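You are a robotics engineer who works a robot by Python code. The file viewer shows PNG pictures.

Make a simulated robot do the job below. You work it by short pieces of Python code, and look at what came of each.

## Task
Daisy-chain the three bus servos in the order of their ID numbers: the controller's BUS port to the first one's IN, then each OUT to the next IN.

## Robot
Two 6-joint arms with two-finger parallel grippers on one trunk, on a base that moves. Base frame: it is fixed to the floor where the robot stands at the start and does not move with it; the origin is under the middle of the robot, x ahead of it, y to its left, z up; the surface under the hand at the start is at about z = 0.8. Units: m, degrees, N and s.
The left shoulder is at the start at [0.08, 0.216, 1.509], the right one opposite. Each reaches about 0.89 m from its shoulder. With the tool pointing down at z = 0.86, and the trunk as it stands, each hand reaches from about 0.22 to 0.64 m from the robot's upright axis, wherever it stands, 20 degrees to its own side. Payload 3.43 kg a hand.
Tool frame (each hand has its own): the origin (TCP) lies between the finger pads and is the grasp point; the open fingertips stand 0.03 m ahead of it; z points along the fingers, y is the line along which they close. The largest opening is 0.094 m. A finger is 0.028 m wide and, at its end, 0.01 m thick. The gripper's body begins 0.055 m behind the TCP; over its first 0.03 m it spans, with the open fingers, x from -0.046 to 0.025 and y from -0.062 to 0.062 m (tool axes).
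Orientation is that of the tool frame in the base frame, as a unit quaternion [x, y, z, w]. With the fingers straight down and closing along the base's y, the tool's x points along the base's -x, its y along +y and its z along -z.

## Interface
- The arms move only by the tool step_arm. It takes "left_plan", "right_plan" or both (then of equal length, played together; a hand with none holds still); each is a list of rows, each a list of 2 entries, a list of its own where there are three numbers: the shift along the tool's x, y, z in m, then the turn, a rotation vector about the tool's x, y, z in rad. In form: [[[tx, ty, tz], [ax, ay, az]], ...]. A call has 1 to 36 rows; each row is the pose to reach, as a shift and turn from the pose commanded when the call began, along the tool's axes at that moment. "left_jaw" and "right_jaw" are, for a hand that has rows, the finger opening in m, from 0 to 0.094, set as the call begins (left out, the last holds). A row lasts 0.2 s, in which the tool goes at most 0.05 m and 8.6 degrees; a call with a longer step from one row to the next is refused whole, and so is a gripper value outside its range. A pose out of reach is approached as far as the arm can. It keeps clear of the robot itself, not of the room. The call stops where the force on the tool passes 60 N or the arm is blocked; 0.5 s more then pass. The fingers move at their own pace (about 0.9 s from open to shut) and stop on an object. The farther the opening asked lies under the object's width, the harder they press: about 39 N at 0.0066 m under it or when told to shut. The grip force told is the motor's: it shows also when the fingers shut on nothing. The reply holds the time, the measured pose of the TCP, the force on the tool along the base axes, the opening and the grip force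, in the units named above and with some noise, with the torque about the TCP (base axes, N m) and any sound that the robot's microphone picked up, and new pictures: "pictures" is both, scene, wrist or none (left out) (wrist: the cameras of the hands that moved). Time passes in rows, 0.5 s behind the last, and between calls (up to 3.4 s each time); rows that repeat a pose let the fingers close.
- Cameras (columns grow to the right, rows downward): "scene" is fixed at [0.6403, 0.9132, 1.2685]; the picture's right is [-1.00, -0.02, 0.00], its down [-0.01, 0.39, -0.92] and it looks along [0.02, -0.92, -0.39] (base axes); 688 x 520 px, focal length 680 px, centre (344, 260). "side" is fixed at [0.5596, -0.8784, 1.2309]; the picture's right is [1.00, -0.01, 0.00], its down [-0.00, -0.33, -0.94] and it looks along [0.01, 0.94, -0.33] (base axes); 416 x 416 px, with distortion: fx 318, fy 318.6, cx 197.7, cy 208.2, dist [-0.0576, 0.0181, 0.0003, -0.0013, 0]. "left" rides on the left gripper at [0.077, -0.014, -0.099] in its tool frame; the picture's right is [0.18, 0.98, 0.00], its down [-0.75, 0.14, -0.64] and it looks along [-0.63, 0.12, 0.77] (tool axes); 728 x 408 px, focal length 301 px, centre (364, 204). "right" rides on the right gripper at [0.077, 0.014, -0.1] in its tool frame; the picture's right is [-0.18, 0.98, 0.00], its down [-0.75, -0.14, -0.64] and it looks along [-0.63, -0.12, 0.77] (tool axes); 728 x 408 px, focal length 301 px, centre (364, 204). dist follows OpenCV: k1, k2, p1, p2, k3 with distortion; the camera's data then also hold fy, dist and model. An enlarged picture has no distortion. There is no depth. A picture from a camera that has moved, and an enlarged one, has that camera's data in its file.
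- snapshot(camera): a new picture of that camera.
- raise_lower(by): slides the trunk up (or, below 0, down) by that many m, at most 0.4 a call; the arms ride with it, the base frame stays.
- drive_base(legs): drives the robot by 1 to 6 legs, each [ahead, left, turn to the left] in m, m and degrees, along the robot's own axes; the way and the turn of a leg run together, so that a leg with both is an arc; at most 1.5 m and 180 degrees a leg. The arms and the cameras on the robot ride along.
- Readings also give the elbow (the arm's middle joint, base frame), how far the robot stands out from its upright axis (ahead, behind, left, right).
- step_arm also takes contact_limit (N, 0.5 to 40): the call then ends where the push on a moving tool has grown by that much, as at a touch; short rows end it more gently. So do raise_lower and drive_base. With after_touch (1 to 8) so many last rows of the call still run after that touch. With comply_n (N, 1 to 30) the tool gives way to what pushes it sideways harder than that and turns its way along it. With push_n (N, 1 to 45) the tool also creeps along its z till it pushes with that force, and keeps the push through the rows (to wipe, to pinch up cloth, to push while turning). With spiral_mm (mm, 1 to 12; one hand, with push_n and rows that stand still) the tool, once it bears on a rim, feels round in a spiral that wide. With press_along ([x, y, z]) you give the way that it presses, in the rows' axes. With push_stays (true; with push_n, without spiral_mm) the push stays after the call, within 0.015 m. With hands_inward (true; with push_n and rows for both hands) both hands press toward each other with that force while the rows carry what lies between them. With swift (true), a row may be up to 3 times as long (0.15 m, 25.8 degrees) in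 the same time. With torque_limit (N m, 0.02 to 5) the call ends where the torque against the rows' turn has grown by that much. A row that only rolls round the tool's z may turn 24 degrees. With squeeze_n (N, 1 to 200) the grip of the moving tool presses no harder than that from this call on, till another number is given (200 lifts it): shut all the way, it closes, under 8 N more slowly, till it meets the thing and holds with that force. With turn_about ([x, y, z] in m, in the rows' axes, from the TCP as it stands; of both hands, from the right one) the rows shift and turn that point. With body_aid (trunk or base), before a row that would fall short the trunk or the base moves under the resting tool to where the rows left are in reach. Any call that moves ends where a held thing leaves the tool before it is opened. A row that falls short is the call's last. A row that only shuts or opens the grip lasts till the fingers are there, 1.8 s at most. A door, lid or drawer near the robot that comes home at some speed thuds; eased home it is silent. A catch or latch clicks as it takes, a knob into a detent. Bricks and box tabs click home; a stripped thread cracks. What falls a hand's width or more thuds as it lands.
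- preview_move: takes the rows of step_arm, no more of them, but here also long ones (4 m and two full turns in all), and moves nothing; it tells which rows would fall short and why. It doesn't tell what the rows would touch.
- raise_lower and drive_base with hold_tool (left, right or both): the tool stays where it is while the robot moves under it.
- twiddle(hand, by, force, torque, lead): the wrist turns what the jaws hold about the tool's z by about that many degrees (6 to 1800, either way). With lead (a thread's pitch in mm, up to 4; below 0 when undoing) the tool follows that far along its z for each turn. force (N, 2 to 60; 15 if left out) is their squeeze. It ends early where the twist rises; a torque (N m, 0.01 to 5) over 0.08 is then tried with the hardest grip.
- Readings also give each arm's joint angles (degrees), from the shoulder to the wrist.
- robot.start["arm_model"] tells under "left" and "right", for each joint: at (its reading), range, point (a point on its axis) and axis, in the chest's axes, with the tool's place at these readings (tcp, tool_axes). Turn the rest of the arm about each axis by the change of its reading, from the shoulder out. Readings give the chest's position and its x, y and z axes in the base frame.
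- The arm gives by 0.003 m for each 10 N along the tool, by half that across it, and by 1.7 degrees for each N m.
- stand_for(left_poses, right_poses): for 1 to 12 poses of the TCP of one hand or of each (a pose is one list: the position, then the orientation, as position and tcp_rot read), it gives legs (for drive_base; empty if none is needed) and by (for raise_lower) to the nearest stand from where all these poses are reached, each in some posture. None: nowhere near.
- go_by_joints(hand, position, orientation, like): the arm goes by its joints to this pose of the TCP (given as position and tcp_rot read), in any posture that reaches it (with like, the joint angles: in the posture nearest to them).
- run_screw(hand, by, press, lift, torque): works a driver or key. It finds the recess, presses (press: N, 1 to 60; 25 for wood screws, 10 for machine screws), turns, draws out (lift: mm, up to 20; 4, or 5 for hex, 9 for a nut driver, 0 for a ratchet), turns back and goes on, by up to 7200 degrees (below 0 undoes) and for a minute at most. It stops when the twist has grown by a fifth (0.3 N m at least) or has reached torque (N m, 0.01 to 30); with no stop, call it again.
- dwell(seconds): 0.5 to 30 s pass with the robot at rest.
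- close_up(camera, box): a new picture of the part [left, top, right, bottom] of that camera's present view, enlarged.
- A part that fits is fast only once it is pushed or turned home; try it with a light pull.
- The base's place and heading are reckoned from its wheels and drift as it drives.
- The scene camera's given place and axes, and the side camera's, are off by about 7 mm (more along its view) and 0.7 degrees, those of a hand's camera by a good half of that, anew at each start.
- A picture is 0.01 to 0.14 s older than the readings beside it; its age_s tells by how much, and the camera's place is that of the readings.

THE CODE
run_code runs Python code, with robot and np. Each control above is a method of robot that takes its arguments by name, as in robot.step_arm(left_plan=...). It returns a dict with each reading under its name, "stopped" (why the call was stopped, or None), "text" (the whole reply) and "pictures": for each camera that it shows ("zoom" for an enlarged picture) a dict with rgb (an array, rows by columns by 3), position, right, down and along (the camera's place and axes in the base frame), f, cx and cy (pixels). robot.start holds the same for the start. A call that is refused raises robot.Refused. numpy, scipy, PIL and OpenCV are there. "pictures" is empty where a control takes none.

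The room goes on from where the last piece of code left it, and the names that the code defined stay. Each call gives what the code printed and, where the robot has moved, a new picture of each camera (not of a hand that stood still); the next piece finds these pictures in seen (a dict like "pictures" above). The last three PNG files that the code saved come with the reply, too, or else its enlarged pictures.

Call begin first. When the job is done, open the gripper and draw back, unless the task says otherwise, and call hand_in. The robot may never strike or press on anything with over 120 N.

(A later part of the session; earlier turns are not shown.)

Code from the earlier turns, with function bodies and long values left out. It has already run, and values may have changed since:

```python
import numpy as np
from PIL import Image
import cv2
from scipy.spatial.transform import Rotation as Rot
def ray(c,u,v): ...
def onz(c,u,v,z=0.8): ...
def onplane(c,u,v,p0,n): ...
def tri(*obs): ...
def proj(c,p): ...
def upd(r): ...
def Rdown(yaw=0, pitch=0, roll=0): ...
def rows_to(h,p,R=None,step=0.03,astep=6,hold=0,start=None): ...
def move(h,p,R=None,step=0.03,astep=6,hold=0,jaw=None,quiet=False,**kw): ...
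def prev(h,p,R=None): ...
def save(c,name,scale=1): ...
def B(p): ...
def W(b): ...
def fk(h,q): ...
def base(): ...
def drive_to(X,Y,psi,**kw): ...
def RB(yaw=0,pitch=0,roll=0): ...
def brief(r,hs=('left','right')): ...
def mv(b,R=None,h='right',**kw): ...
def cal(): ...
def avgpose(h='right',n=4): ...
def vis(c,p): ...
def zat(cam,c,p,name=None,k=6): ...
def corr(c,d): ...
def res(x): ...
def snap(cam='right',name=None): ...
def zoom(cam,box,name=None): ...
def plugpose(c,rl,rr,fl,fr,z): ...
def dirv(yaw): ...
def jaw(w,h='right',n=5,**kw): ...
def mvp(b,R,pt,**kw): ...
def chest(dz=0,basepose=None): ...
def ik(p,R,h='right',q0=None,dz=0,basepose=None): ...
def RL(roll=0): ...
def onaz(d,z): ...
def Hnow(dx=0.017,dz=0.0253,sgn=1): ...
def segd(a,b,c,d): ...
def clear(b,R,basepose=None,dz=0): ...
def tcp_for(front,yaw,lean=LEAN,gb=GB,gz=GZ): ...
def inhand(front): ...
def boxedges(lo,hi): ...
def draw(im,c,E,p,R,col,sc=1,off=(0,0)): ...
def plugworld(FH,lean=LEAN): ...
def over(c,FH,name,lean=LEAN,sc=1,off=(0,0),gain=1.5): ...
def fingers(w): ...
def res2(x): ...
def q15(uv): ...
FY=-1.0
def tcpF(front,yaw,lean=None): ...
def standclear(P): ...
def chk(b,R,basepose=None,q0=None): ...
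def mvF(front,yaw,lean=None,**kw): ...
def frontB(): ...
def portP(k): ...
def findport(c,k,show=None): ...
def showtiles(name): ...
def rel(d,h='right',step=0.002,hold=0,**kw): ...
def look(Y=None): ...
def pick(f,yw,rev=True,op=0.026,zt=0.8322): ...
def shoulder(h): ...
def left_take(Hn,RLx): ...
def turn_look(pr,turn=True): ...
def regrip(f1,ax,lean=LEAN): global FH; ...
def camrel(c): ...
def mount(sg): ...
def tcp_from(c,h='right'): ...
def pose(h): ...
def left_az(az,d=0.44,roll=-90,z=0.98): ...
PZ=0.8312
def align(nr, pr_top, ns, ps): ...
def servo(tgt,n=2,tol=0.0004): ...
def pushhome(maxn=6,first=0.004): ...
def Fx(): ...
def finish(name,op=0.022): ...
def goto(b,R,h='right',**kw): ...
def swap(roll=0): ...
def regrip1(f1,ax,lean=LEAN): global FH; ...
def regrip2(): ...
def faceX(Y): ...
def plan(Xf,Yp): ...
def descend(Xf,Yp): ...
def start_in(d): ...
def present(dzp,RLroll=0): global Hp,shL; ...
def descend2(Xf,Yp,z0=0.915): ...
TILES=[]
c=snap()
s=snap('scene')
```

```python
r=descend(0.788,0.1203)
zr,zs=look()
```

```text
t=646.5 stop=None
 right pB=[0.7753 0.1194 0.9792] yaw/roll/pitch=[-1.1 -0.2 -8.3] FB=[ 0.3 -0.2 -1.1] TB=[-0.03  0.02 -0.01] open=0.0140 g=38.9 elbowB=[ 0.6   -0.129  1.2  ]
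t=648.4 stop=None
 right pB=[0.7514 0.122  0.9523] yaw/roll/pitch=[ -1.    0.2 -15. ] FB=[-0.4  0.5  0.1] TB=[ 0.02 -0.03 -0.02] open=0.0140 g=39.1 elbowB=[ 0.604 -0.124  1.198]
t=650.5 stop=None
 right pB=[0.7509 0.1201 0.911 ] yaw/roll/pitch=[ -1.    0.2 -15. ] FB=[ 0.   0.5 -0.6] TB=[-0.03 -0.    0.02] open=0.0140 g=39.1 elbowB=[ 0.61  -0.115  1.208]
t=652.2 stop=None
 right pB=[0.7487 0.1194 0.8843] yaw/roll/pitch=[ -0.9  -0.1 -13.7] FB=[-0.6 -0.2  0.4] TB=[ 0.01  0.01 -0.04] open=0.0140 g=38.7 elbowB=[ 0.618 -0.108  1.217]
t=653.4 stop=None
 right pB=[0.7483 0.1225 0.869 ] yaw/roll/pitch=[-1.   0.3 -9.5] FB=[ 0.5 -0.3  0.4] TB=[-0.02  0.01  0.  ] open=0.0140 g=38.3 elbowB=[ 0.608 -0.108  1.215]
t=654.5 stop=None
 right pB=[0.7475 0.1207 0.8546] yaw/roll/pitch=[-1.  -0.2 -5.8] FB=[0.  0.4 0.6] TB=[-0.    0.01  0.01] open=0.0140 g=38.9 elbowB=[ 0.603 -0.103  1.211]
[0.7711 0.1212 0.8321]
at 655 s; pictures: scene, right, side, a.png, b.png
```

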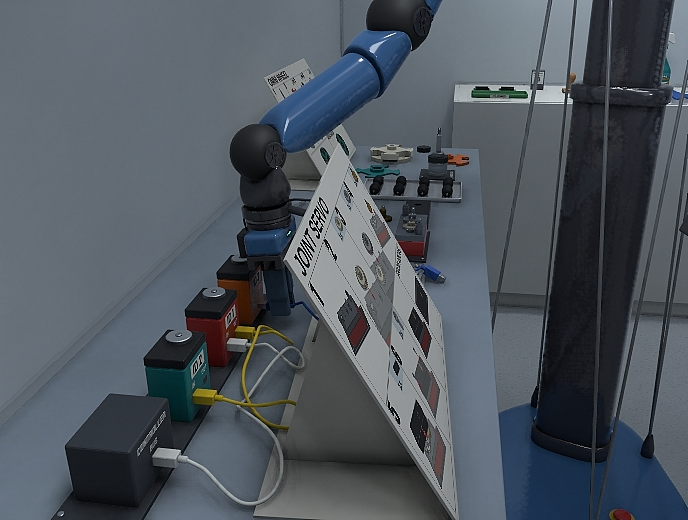

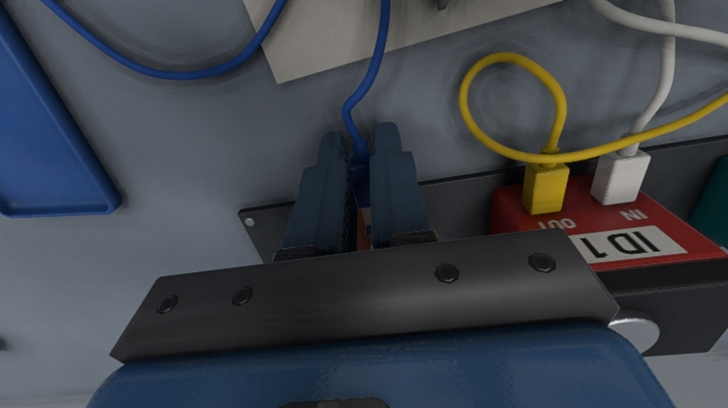

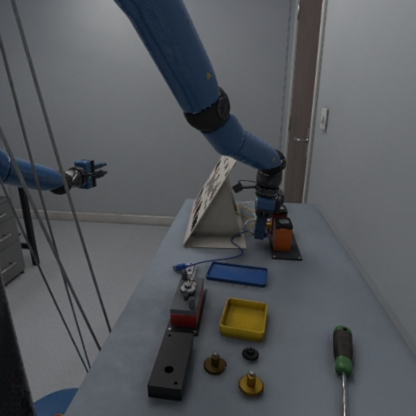

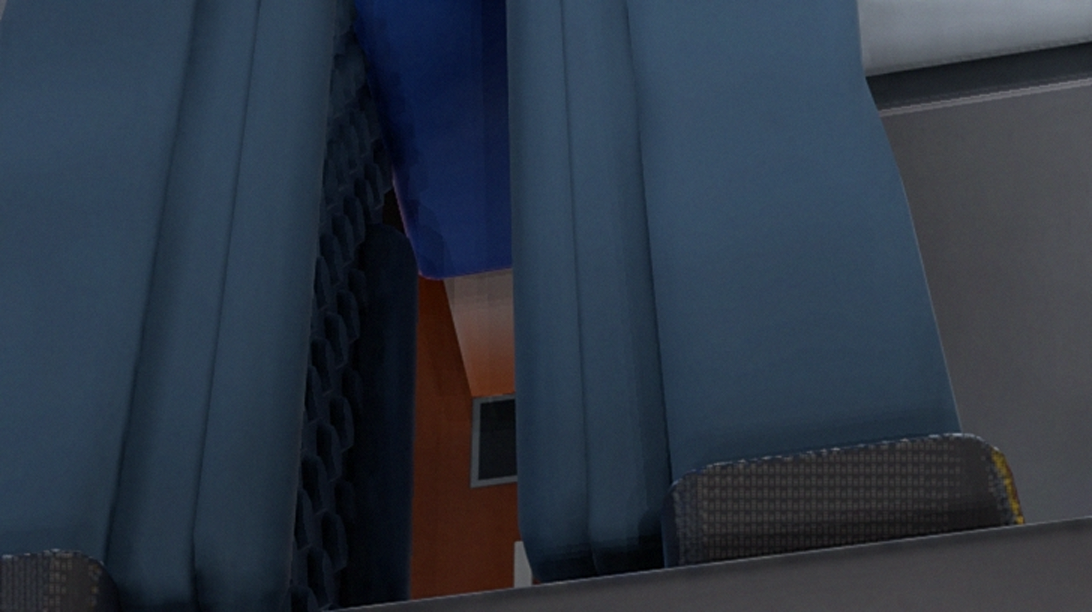

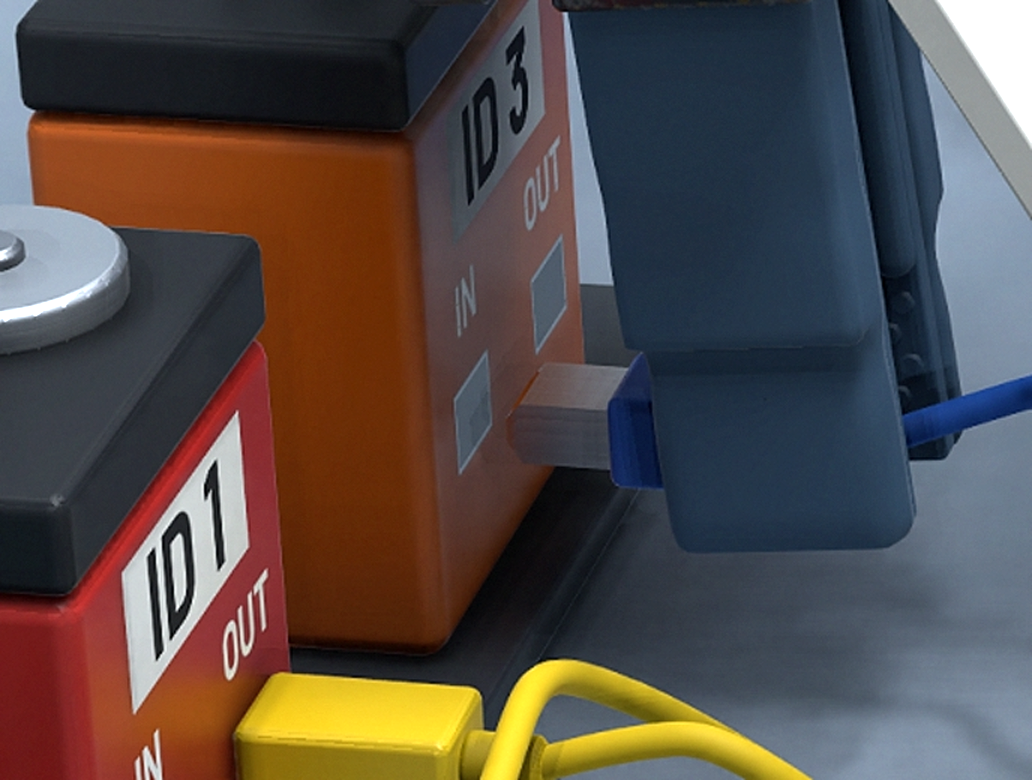

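```python
d=align(np.array([470,393]),(470,488),[(521,402),(541,364)],[(454,396),(487,351),(492,427),(459,474)])
start_in(d)
zr,zs=look()
```

```text
offset mm (along,left,up) [ 7.79 -0.02 -0.82] resid px [-0.2 -1.9 -2.4 -2. ]
t=656.0 stop=None
 right pB=[0.7529 0.1213 0.8523] yaw/roll/pitch=[-1.1 -0.3 -6. ] FB=[-0.8 -0.4 -0.7] TB=[-0.02  0.02 -0.02] open=0.0140 g=39.1 elbowB=[ 0.608 -0.101  1.217]
   front [0.7759 0.1214 0.8293]
t=658.2 stop=None
 right pB=[0.758  0.1197 0.8539] yaw/roll/pitch=[-1.1 -0.3 -6. ] FB=[-2.9  0.6  1.5] TB=[0.02 0.05 0.  ] open=0.0140 g=38.9 elbowB=[ 0.615 -0.098  1.22 ]
   front [0.7818 0.1197 0.8306]
at 658 s; pictures: scene, right, side, a.png, b.png
```

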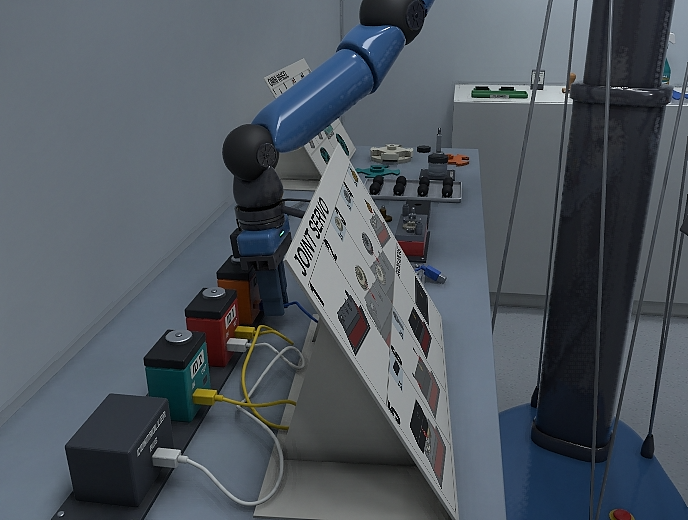

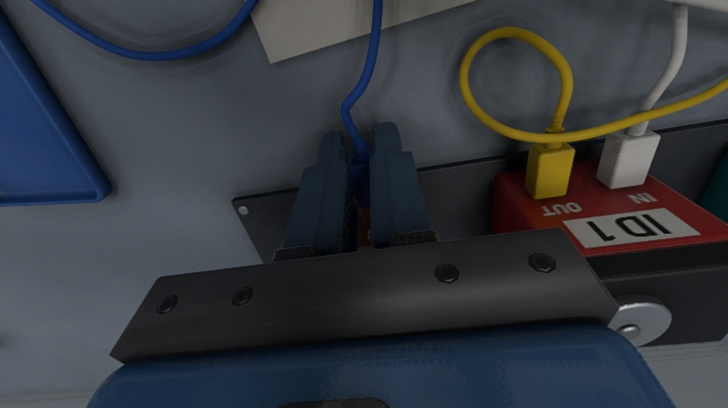

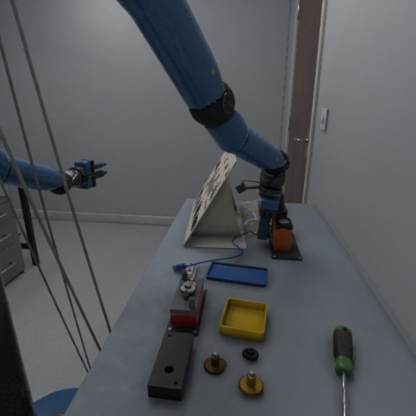

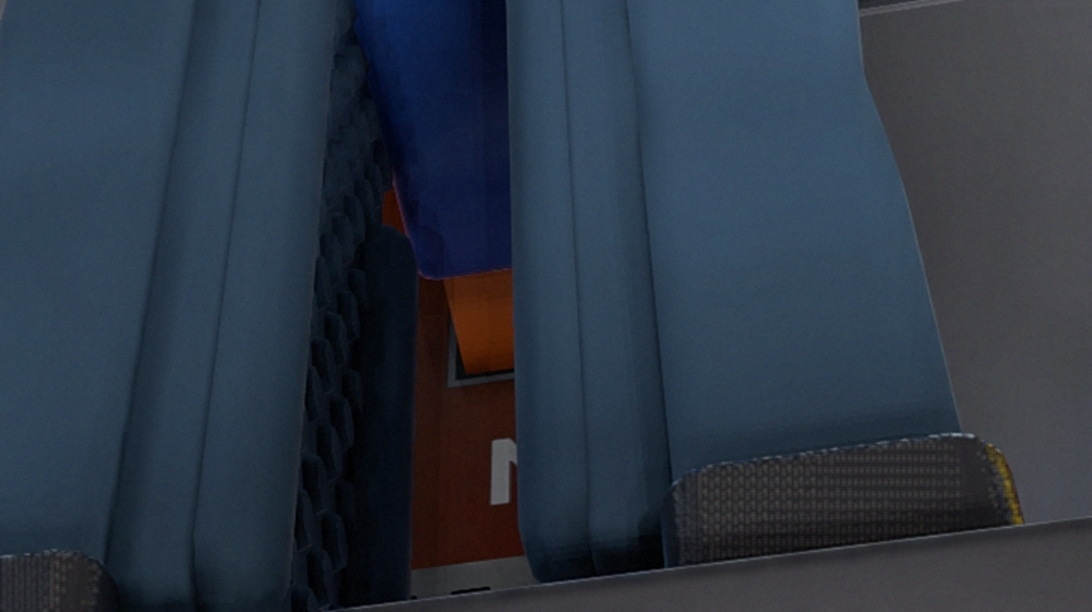

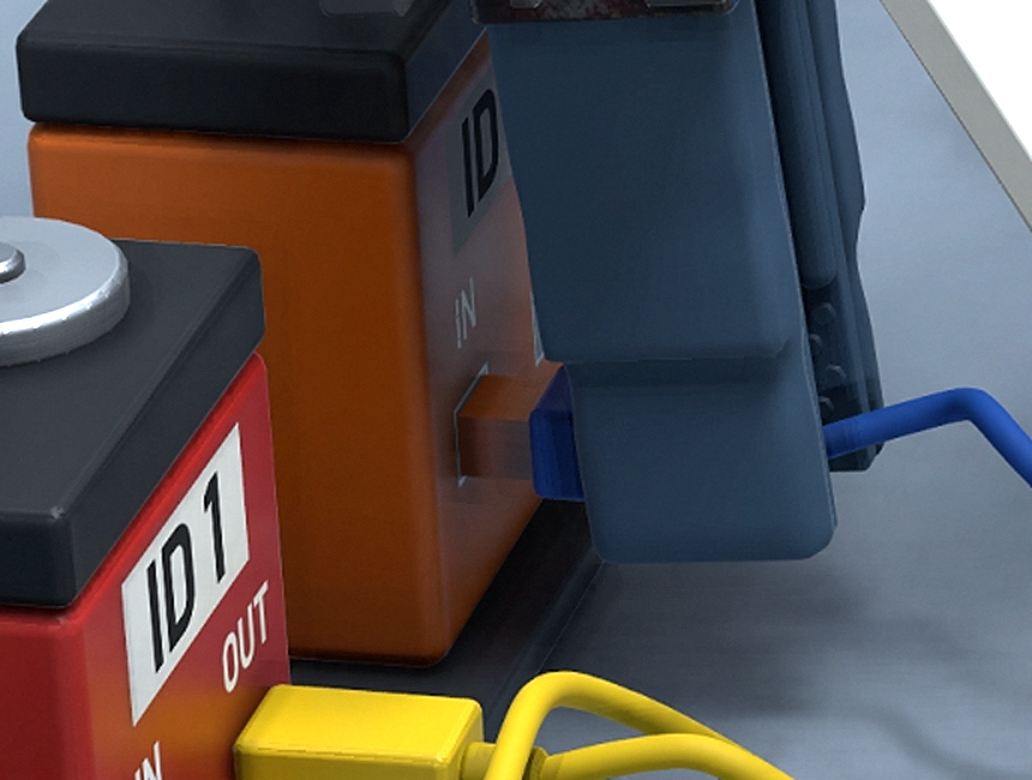

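```python
r=pushhome(); print(r['text'][-300:] if 'heard' in r['text'] else 'no sound')
zr,zs=look()
```

```text
t=659.9 stop=None
 right pB=[0.7618 0.1202 0.8542] yaw/roll/pitch=[-1.  -0.3 -6.1] FB=[-3.9  1.1  0.6] TB=[0.01 0.1  0.02] open=0.0140 g=39.3 elbowB=[ 0.617 -0.098  1.222]
   front [0.7851 0.1193 0.8305]
t=661.0 stop=None
 right pB=[0.7626 0.1198 0.853 ] yaw/roll/pitch=[-1.  -0.4 -6.1] FB=[-6.7  0.3  1.8] TB=[ 0.01  0.1  -0.01] open=0.0140 g=38.8 elbowB=[ 0.621 -0.095  1.229]
   front [0.7863 0.1201 0.8303]
t=662.2 stop=None
 right pB=[0.7633 0.1204 0.8545] yaw/roll/pitch=[-0.9 -0.4 -6.3] FB=[-10.9   0.9   2. ] TB=[0.04 0.16 0.08] open=0.0140 g=39.4 elbowB=[ 0.624 -0.093  1.227]
   front [0.7859 0.121  0.8323]
t=663.4 stop=None
 right pB=[0.7685 0.1198 0.8539] yaw/roll/pitch=[-1.1 -0.3 -6.1] FB=[-7.3  1.3  2.1] TB=[0.02 0.1  0.06] open=0.0140 g=39.1 elbowB=[ 0.627 -0.09   1.233]
 ! heard: snap
   front [0.7903 0.1205 0.8309]
ol's z of: [120.0, -220.0]
trunk travel left (down, up): [-0.837, 0.003]
robot x, y, heading: [0.2064, -0.3076, 60.7]
stands out: [0.615, 0.387, 0.359, 0.416]
chest position: [0.2039, -0.309, 1.5054]
chest axes: [[0.4874, 0.8732, 0.0002], [-0.8732, 0.4874, -0.001], [-0.001, 0.0003, 1.0]]
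heard: snap
at 663 s; pictures: scene, right, side, a.png, b.png
```

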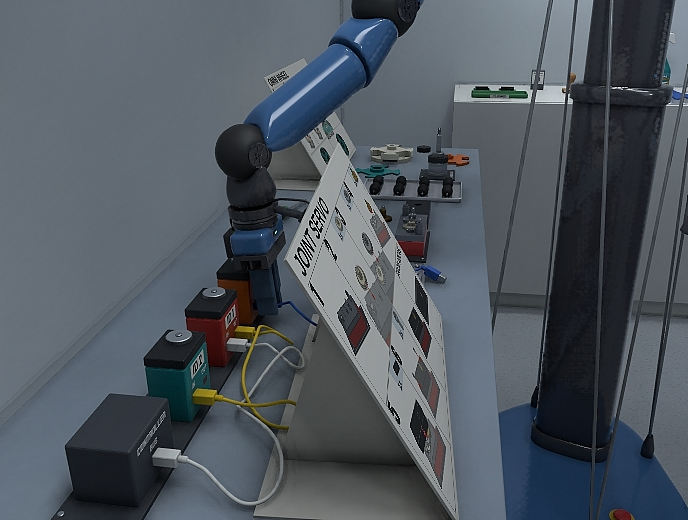

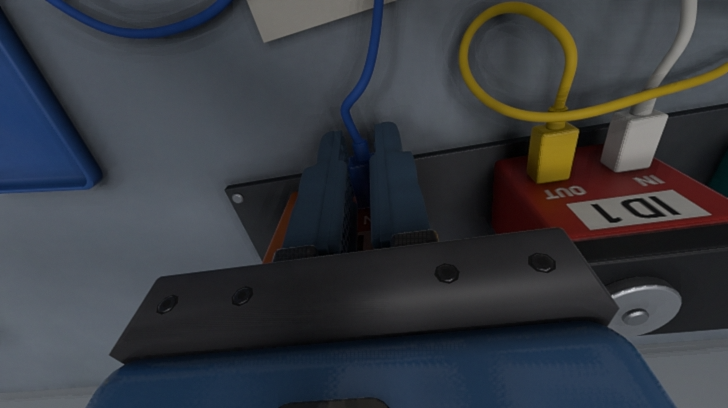

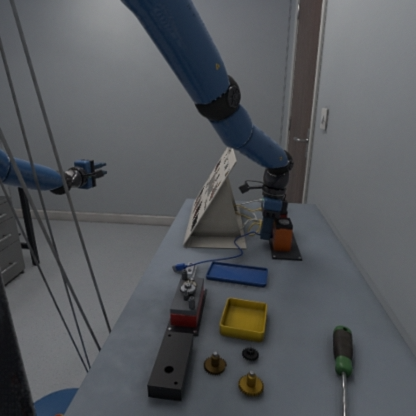

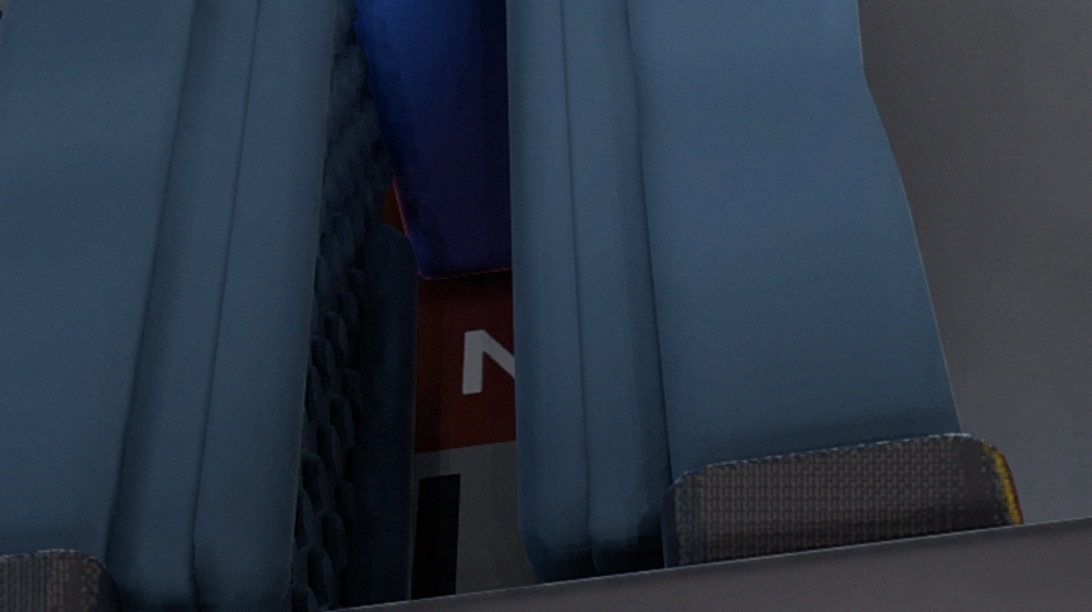

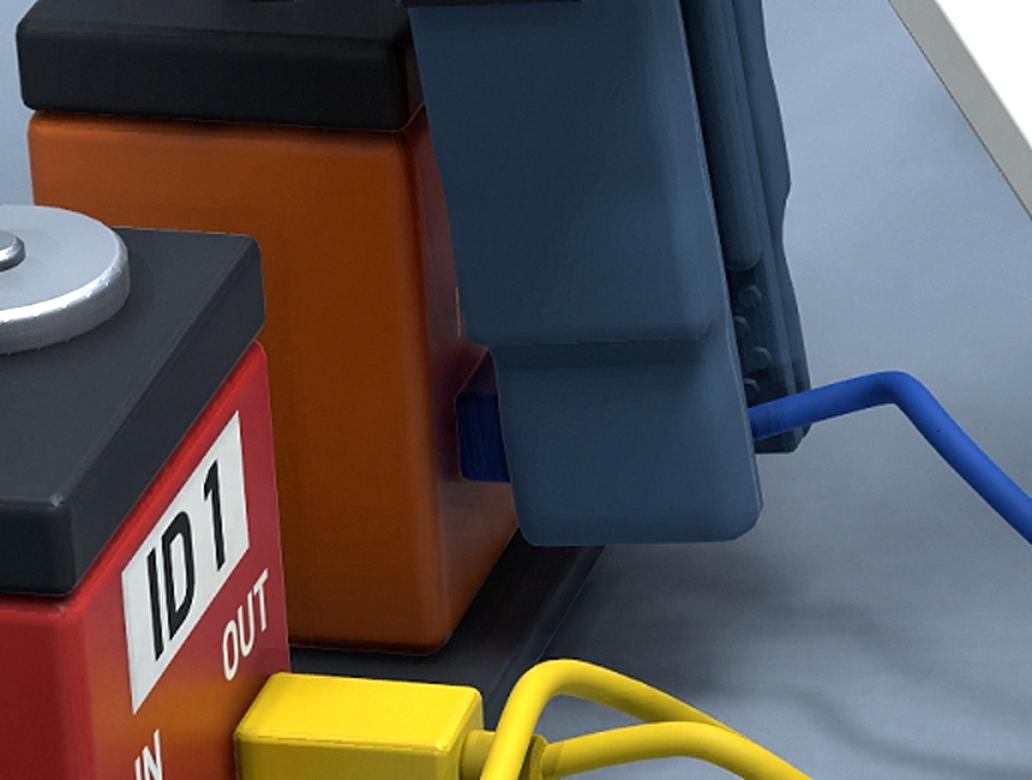

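```python
finish('3IN')
s=snap('scene'); zat('scene',s,W(np.array([0.77,0.14,0.835])),'a.png',k=6)
zat('scene',s,W(np.array([0.53,-0.06,0.81])),'b.png',k=6)
s=snap('side'); zat('side',s,W(np.array([0.55,-0.05,0.81])),'c.png',k=6)
```

```text
t=664.6 stop=None
 right pB=[0.7688 0.1197 0.854 ] yaw/roll/pitch=[-0.9 -0.3 -6.3] FB=[-12.3   1.2   2.7] TB=[0.01 0.18 0.02] open=0.0140 g=39.0 elbowB=[ 0.628 -0.087  1.238]
   front [0.7901 0.1199 0.8321]
t=666.1 stop=None
 right pB=[0.7687 0.1197 0.8539] yaw/roll/pitch=[-1.  -0.3 -6.2] FB=[-6.1 -0.9  0.8] TB=[0.03 0.08 0.03] open=0.0140 g=39.0 elbowB=[ 0.625 -0.088  1.233]
   front [0.7893 0.121  0.83  ]
t=667.4 stop=None
 right pB=[0.7687 0.1197 0.8539] yaw/roll/pitch=[-1.  -0.3 -6.1] FB=[-1.  -0.3 -2.7] TB=[-0.    0.09  0.02] open=0.0140 g=38.6 elbowB=[ 0.622 -0.091  1.229]
   front [0.7909 0.121  0.8302]
t=668.5 stop=None
 right pB=[0.7686 0.1198 0.8538] yaw/roll/pitch=[-1.1 -0.4 -5.8] FB=[ 4.9 -1.8 -3. ] TB=[-0.05  0.   -0.06] open=0.0140 g=38.9 elbowB=[ 0.622 -0.092  1.23 ]
   front [0.7909 0.1203 0.8305]
pull 4.9 N, moved 0.0008
t=669.6 stop=None
 right pB=[0.7686 0.1198 0.8539] yaw/roll/pitch=[-1.1 -0.4 -5.8] FB=[ 0.5 -0.2 -1.5] TB=[-0.01  0.03  0.  ] open=0.0140 g=39.0 elbowB=[ 0.622 -0.092  1.228]
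   front [0.7909 0.1203 0.8305]
t=670.8 stop=None
 right pB=[0.7688 0.1201 0.854 ] yaw/roll/pitch=[-1.1 -0.4 -5.8] FB=[-0.7  0.3 -0.9] TB=[ 0.04 -0.02 -0.03] open=0.0216 g=0.1 elbowB=[ 0.624 -0.091  1.231]
t=672.9 stop=None
 right pB=[0.7644 0.122  0.8767] yaw/roll/pitch=[-1.   0.2 -8.3] FB=[-0.2 -0.5 -0.8] TB=[-0.    0.02  0.02] open=0.0216 g=0.2 elbowB=[ 0.614 -0.106  1.215]
t=674.3 stop=None
 right pB=[0.7637 0.1222 0.9174] yaw/roll/pitch=[ -1.   -0.1 -11.5] FB=[-0.9 -0.2 -0.4] TB=[-0.02  0.01 -0.02] open=0.0216 g=0.1 elbowB=[ 0.608 -0.117  1.209]
t=676.0 stop=None
 right pB=[0.7759 0.1222 0.9783] yaw/roll/pitch=[-1.1 -0.  -8.7] FB=[ 0.3 -0.2 -0.2] TB=[0.02 0.02 0.01] open=0.0216 g=0.0 elbowB=[ 0.604 -0.125  1.202]
at 676 s; pictures: scene, right, side, a.png, b.png, c.png
```

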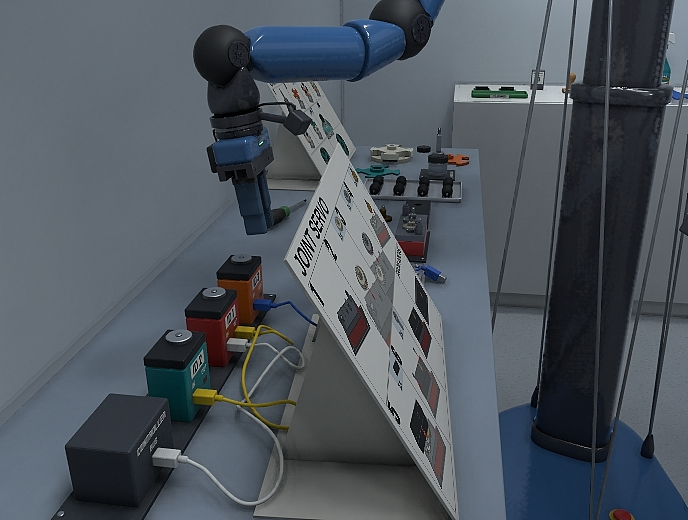

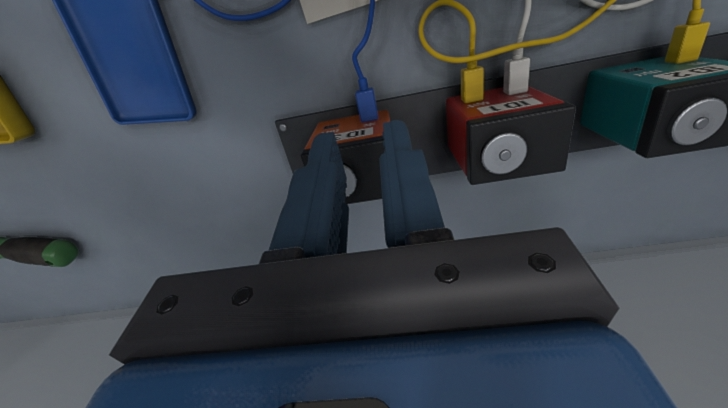

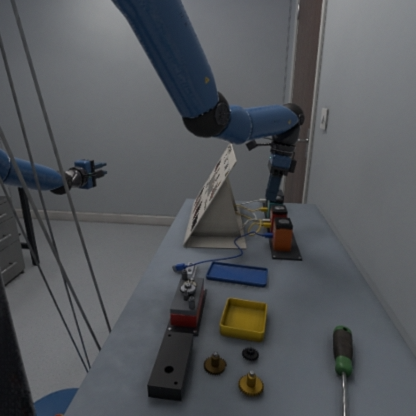

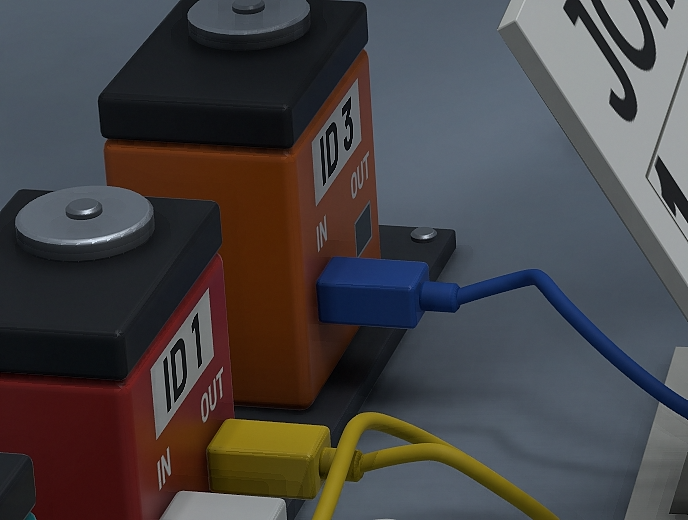

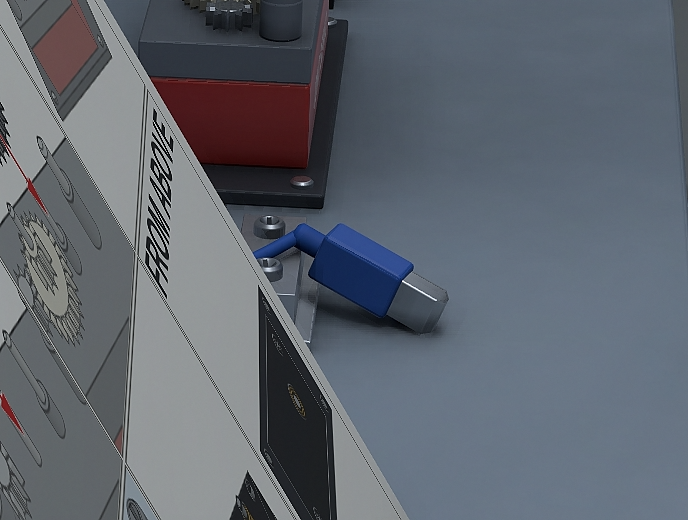

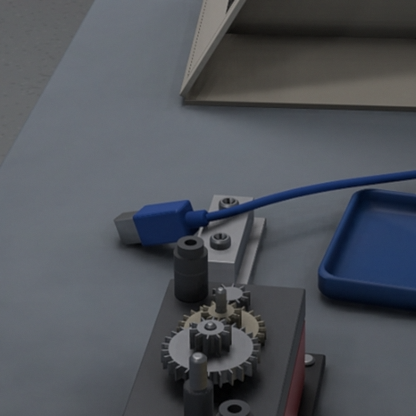

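```python
r=mvF([0.81,0.10,0.965],FY,step=0.012)
r=drive_to(0.247,-0.317,68,contact_limit=3)
r=mvF([0.76,-0.02,0.965],70,step=0.015,astep=5)
r=mvF([0.67,-0.06,0.965],130,step=0.015,astep=5)
print(chk(np.array([0.535,-0.06,0.92]),RB(165)))
r=mv([0.535,-0.062,0.925],RB(165),step=0.015,astep=5,hold=2,jaw=0.04)
c=snap(); zB=zat('right',c,W(np.array([0.535,-0.055,0.812])),'a.png',k=4)
```

```text
t=677.0 stop=None
 right pB=[0.7867 0.1002 0.9889] yaw/roll/pitch=[-0.6 -0.1 -5.9] FB=[-0.2  0.6  0.2] TB=[ 0.   -0.01  0.  ] open=0.0216 g=0.1 elbowB=[ 0.6   -0.138  1.193]
drive None (array([ 0.2487, -0.3187]), np.float64(69.2))
t=682.0 stop=None
 right pB=[ 0.7518 -0.0421  0.9896] yaw/roll/pitch=[70.3  0.  -6. ] FB=[ 0.4  0.5 -0.3] TB=[0.   0.   0.03] open=0.0216 g=0.1 elbowB=[ 0.539 -0.253  1.154]
t=684.7 stop=None
 right pB=[ 0.683  -0.0755  0.9871] yaw/roll/pitch=[129.8   0.   -5.8] FB=[ 0.8 -0.3  0.2] TB=[ 0.   -0.03  0.02] open=0.0216 g=0.0 elbowB=[ 0.483 -0.315  1.142]
q3=107 err=0.0000 fore=0.155 elbow=0.446 cam=0.151
t=687.5 stop=None
 right pB=[ 0.5352 -0.0607  0.923 ] yaw/roll/pitch=[164.8   0.3  -0.4] FB=[ 0.9  0.8 -0.4] TB=[ 0.03 -0.04  0.  ] open=0.0399 g=0.0 elbowB=[ 0.466 -0.371  1.145]
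at 688 s; pictures: scene, right, left, side, a.png
```

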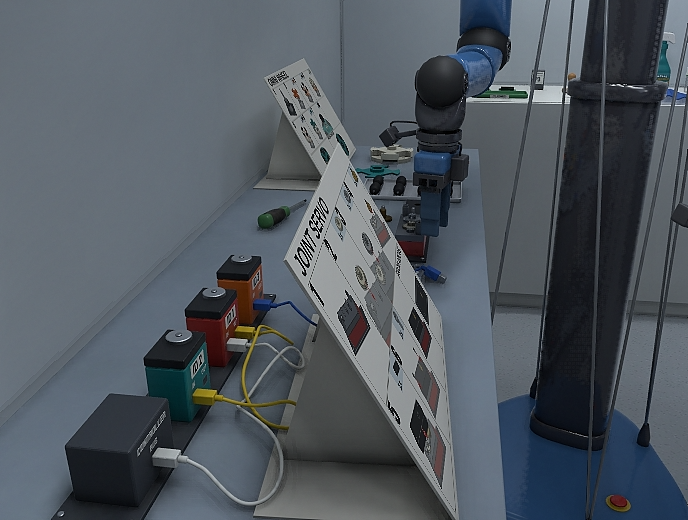

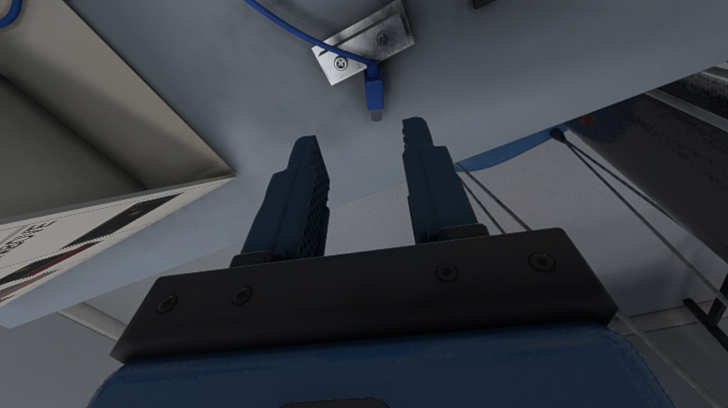

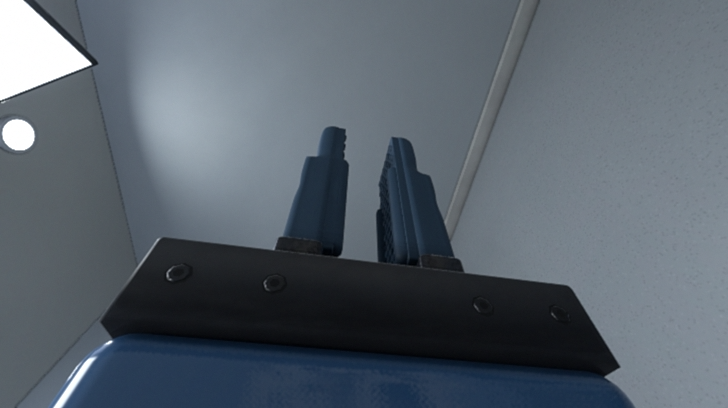

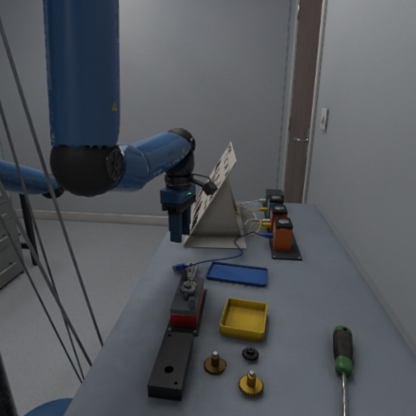

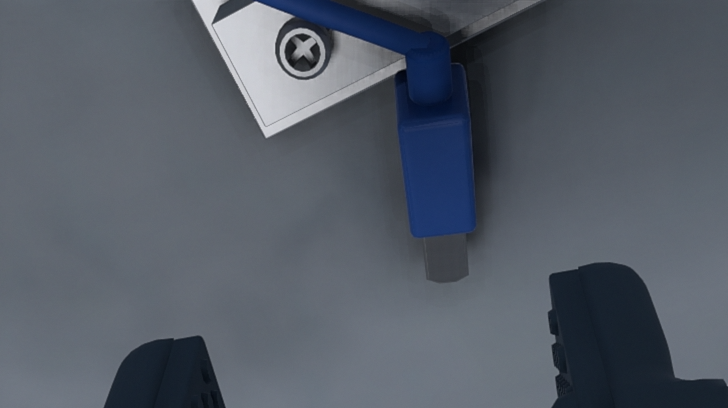

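```python
from scipy.optimize import least_squares
s=snap('scene'); zS=zat('scene',s,W(np.array([0.53,-0.06,0.81])),'b.png',k=6)
def boxpts(x,L=0.024,w=0.0115,h=0.015):
    R=Rot.from_euler('ZYX',x[3:6],degrees=True)  # x fwd, y left, z up ; +pitch = nose down
    return lambda a,b,c: x[:3]+R.apply([-L*a,w/2*b,h/2*c])
# picture-left in hand cam = plug's right (-y)
oh=[((1,-1,1),(400,127)),((1,1,1),(469,119)),((0,-1,1),(411,238)),((0,1,1),(477,230)),((1,-1,-1),(395,72)),((1,1,-1),(465,63))]
os_=[((1,-1,1),(328,235)),((1,-1,-1),(309,277)),((0,-1,1),(400,279)),((0,-1,-1),(383,318)),((1,1,1),(339,223)),((0,1,1),(413,266))]
def res(x):
    P=boxpts(x,0.0235,0.0108,0.0143); o=[]
    for k,uv in oh: o+=list(proj(zB,W(P(*k)))-uv)
    for k,uv in os_: o+=list(proj(zS,W(P(*k)))-uv+x[6:8])
    o+=list(x[6:8]*0.1)
    # nose lower front corner on the table
    R=Rot.from_euler('ZYX',x[3:6],degrees=True); o.append(((x[:3]+R.apply([0.010,0,-0.0055]))[2]-0.800)*4000)
    return np.array(o)
so=least_squares(res,[0.525,-0.055,0.81,160,20,0,0,0],x_scale=[1e-3]*3+[1]*5); print(so.x.round(4),so.fun.round(1))
xB=so.x
for uv in [(267,137),(447,48),(303,50)]: print(B(onz(zB,*uv,0.818)))
```

```text
[  0.527   -0.0666   0.8086 160.593   20.1787   0.3492  39.1777  34.0933] [ 0.9 -0.1 -1.4  0.   3.6  0.2 -2.   1.5  2.4 -1.3 -3.3 -0.1 -0.6  1.7  0.4 -0.1 -1.1 -1.  -2.7  0.1  3.3  0.6  0.4 -1.5  3.9  3.4 -0.2]
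[ 0.5541 -0.0465  0.818 ]
[ 0.5535 -0.0792  0.818 ]
[ 0.5634 -0.0584  0.818 ]
at 688 s; pictures: b.png
```

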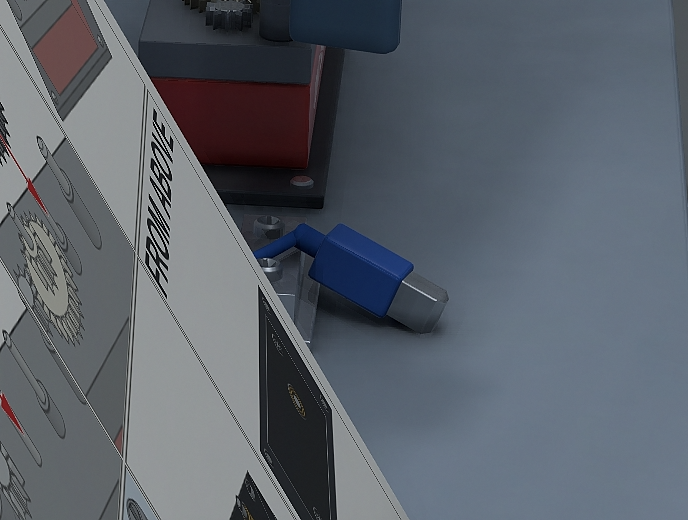

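```python
ywB=160.6; Rg=RB(ywB,20); axB=B(Rg.apply([-1,0,0])); zdB=B(Rg.apply([0,0,1])); print(axB,zdB)
fB=xB[:3].copy()
Tg=fB-axB*0.0165-zdB*(0.0305-0.002)
print(Tg,chk(Tg,Rg))
r=goto(Tg-zdB*0.05,Rg,jaw=0.022,astep=5)
r=goto(Tg-zdB*0.014,Rg,step=0.006,contact_limit=3)
c=snap(); zB2=zat('right',c,W(fB-axB*0.012),k=4)
im=np.clip(cv2.resize(zB2['rgb'],None,fx=1.5,fy=1.5,interpolation=cv2.INTER_CUBIC)*1.6,0,255).astype(np.uint8)
P=boxpts(xB)
for a in (0,1):
  for b_ in (-1,1):
    for c_ in (-1,1):
        u,v=proj(zB2,W(P(a,b_,c_)))*1.5; cv2.circle(im,(int(u),int(v)),3,(255,255,0),-1)
Image.fromarray(im).save('a.png')
s=snap('scene'); zat('scene',s,W(np.array([0.53,-0.06,0.82])),'b.png',k=6)
```

```text
[-0.8863  0.3121  0.342 ] [-0.3226  0.1136 -0.9397]
[ 0.5508 -0.075   0.8297] q3=86 err=0.0000 fore=0.143 elbow=0.427 cam=0.191
t=689.0 stop=None
 right pB=[ 0.5643 -0.0804  0.8759] yaw/roll/pitch=[160.7  -0.3  20.5] FB=[0.6 0.6 0.5] TB=[-0.02  0.01  0.  ] open=0.0218 g=0.1 elbowB=[ 0.447 -0.357  1.143]
t=691.0 stop=stopped in row 6 (right hand): the force on the tool changed by as much as was asked; the commanded pose now lies on the row's line, as far along as the tool got
 right pB=[ 0.5565 -0.0769  0.8533] yaw/roll/pitch=[160.7   0.3  20. ] FB=[-0.4 -0.7  0.4] TB=[-0.05 -0.05 -0.02] open=0.0216 g=0.0 elbowB=[ 0.454 -0.353  1.145]
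at 691 s; pictures: scene, right, side, a.png, b.png
```

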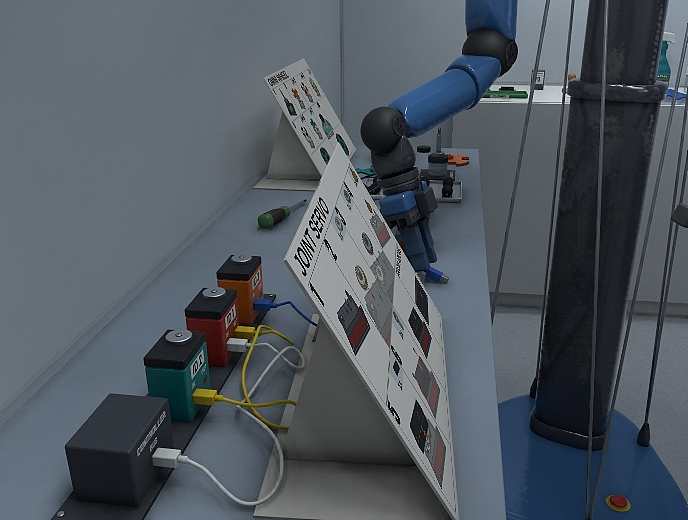

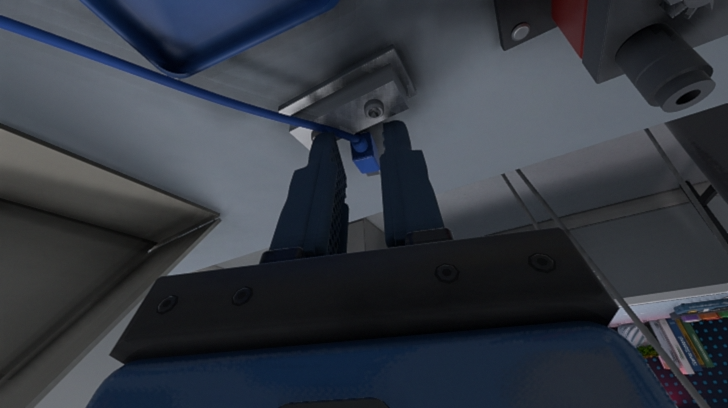

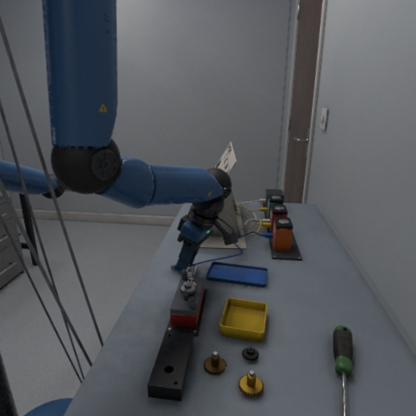

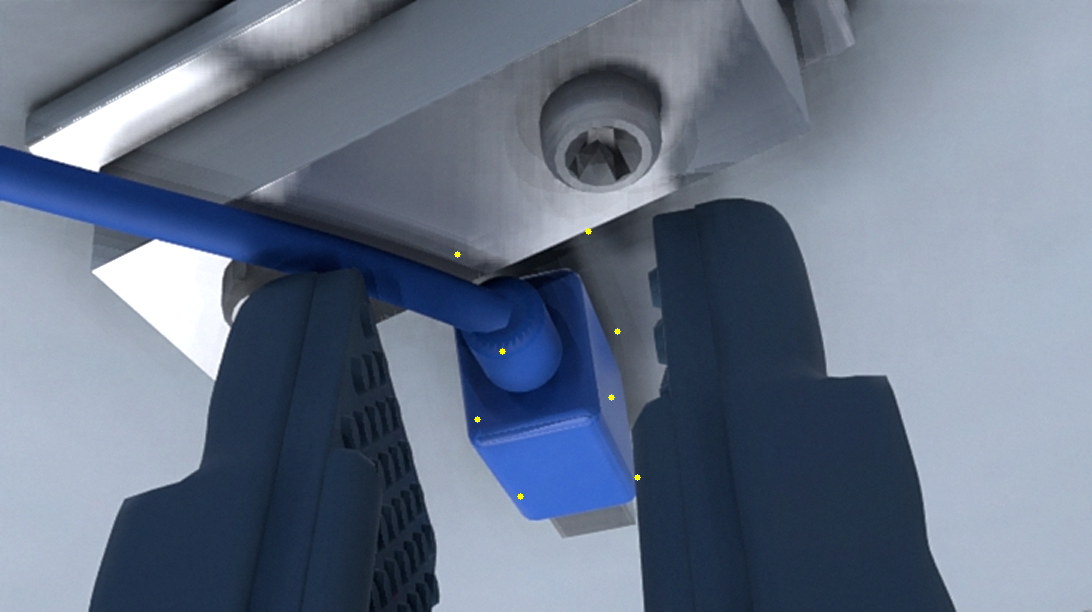

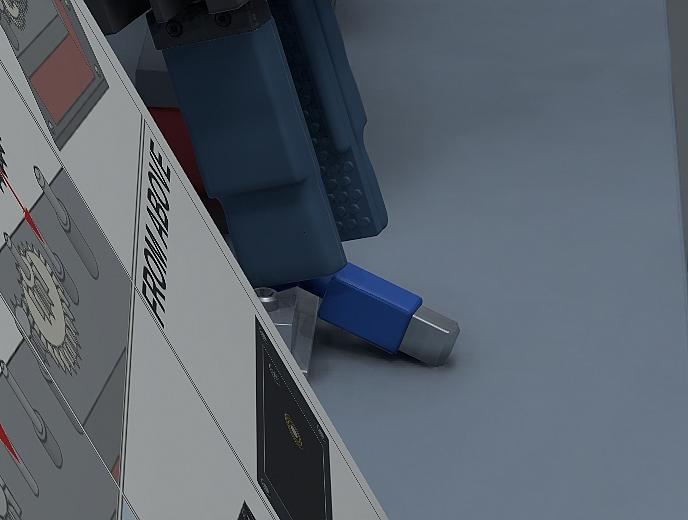

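```python
r=rel(-zdB*0.04,step=0.008)
r=mv([0.53,-0.064,0.905],RB(161),step=0.012,astep=5,hold=2,jaw=0.04)
c=snap(); zB=zat('right',c,W(np.array([0.535,-0.065,0.812])),'a.png',k=4)
s=snap('scene'); zS=zat('scene',s,W(np.array([0.53,-0.06,0.81])),'b.png',k=6)
```

```text
t=692.3 stop=None
 right pB=[ 0.569  -0.0829  0.8894] yaw/roll/pitch=[160.7   0.3  20. ] FB=[ 0.2 -0.6  0.5] TB=[-0.01  0.01  0.05] open=0.0220 g=0.0 elbowB=[ 0.451 -0.356  1.148]
   front [ 0.5405 -0.0727  0.8807]
t=693.9 stop=None
 right pB=[ 0.5288 -0.0635  0.9023] yaw/roll/pitch=[161.   -0.2  -0.1] FB=[-0.2 -0.3  0.6] TB=[-0.   -0.04  0.01] open=0.0397 g=0.1 elbowB=[ 0.466 -0.376  1.142]
at 694 s; pictures: scene, right, side, a.png, b.png
```

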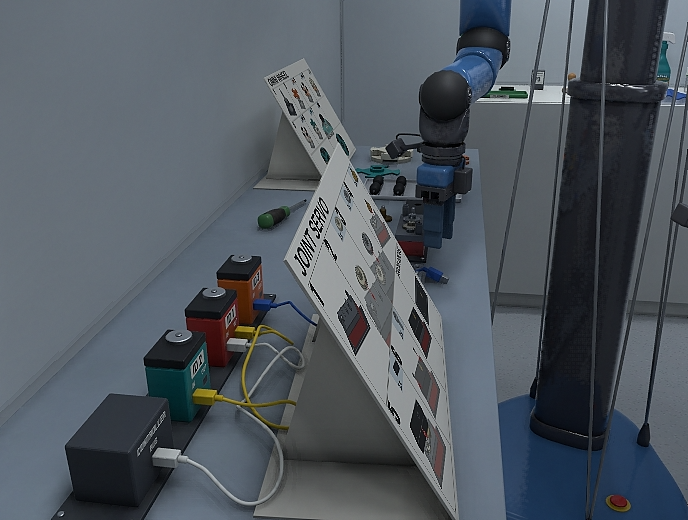

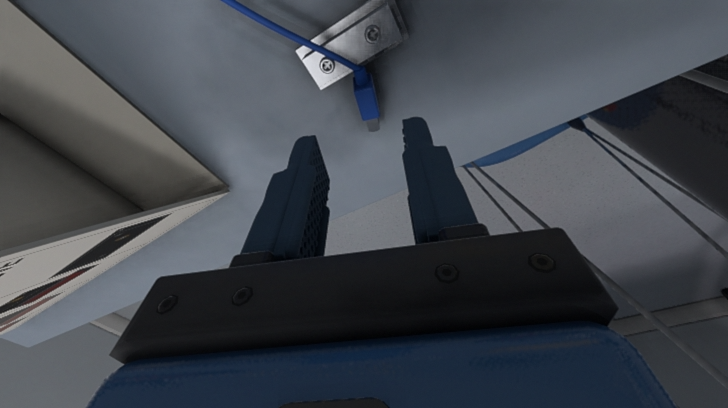

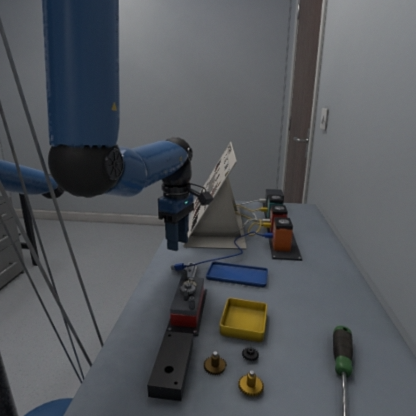

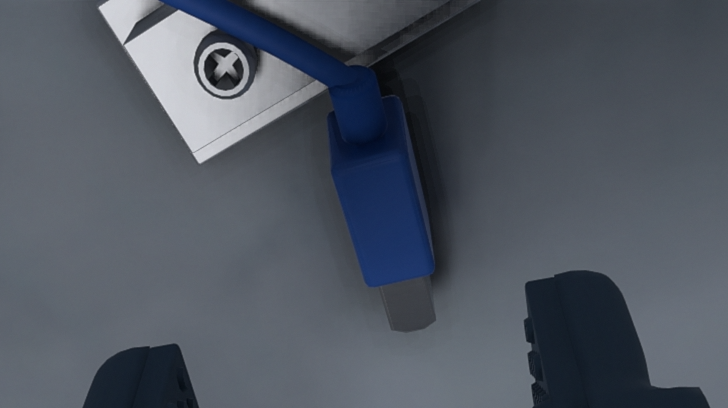

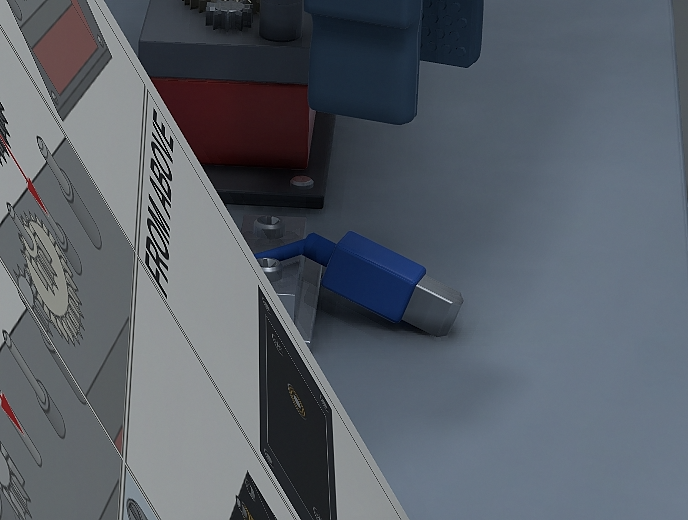

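```python
oh=[((1,-1,1),(332,174)),((1,1,1),(407,156)),((0,-1,1),(366,288)),((0,1,1),(434,273)),((1,-1,-1),(327,112)),((1,1,-1),(399,96))]
os_=[((1,-1,1),(339,244)),((1,-1,-1),(322,287)),((0,-1,1),(415,285)),((0,-1,-1),(400,324)),((1,1,1),(350,231)),((0,1,1),(427,269))]
so=least_squares(res,xB,x_scale=[1e-3]*3+[1]*5); print(so.x.round(4),so.fun.round(1)); xB=so.x
ywB=xB[3]; Rg=RB(ywB,-xB[4]); axB=B(Rg.apply([-1,0,0])); zdB=B(Rg.apply([0,0,1])); print(axB,zdB); assert axB[2]<0
fB=xB[:3].copy()
Tg=fB-axB*0.016-zdB*(0.0305-0.002)
print(Tg,chk(Tg,Rg))
r=goto(Tg-zdB*0.05,Rg,jaw=0.022,astep=5)
r=goto(Tg-zdB*0.016,Rg,step=0.006,contact_limit=3)
def dots(name='a.png'):
    c=snap(); z_=zat('right',c,W(fB-axB*0.012),k=4)
    im=np.clip(cv2.resize(z_['rgb'],None,fx=1.5,fy=1.5,interpolation=cv2.INTER_CUBIC)*1.6,0,255).astype(np.uint8)
    P=boxpts(xB)
    for a in (0,1):
      for b_ in (-1,1):
        for c_ in (-1,1):
            u,v=proj(z_,W(P(a,b_,c_)))*1.5; cv2.circle(im,(int(u),int(v)),3,(255,255,0),-1)
    Image.fromarray(im).save(name)
    s=snap('scene'); zat('scene',s,W(np.array([0.53,-0.06,0.82])),'b.png',k=6)
dots()
```

```text
[  0.5239  -0.0648   0.8083 163.619   18.5423   0.5802  43.1314  35.3213] [ 0.9 -1.4 -2.5 -0.2  2.6  1.1 -0.7  2.   1.7 -0.1 -1.7 -0.8  0.9  1.2  0.8 -0.7 -1.  -1.8 -3.7  0.3  3.   0.5 -0.4  0.2  4.3  3.5 -0.5]
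[-0.9096  0.2674 -0.318 ] [ 0.3051 -0.0897 -0.9481]
[ 0.5297 -0.0665  0.8404] q3=87 err=0.0000 fore=0.194 elbow=0.420 cam=0.148
t=695.3 stop=None
 right pB=[ 0.5152 -0.0623  0.8894] yaw/roll/pitch=[163.5  -0.1 -18.5] FB=[ 0.2 -0.1 -0.1] TB=[-0.02  0.01  0.02] open=0.0215 g=0.1 elbowB=[ 0.477 -0.354  1.143]
t=697.4 stop=None
 right pB=[ 0.5241 -0.0656  0.854 ] yaw/roll/pitch=[163.5   0.1 -18.4] FB=[-0.1  1.   0.2] TB=[0.02 0.03 0.02] open=0.0215 g=0.1 elbowB=[ 0.475 -0.352  1.139]
at 697 s; pictures: scene, right, side, a.png, b.png
```

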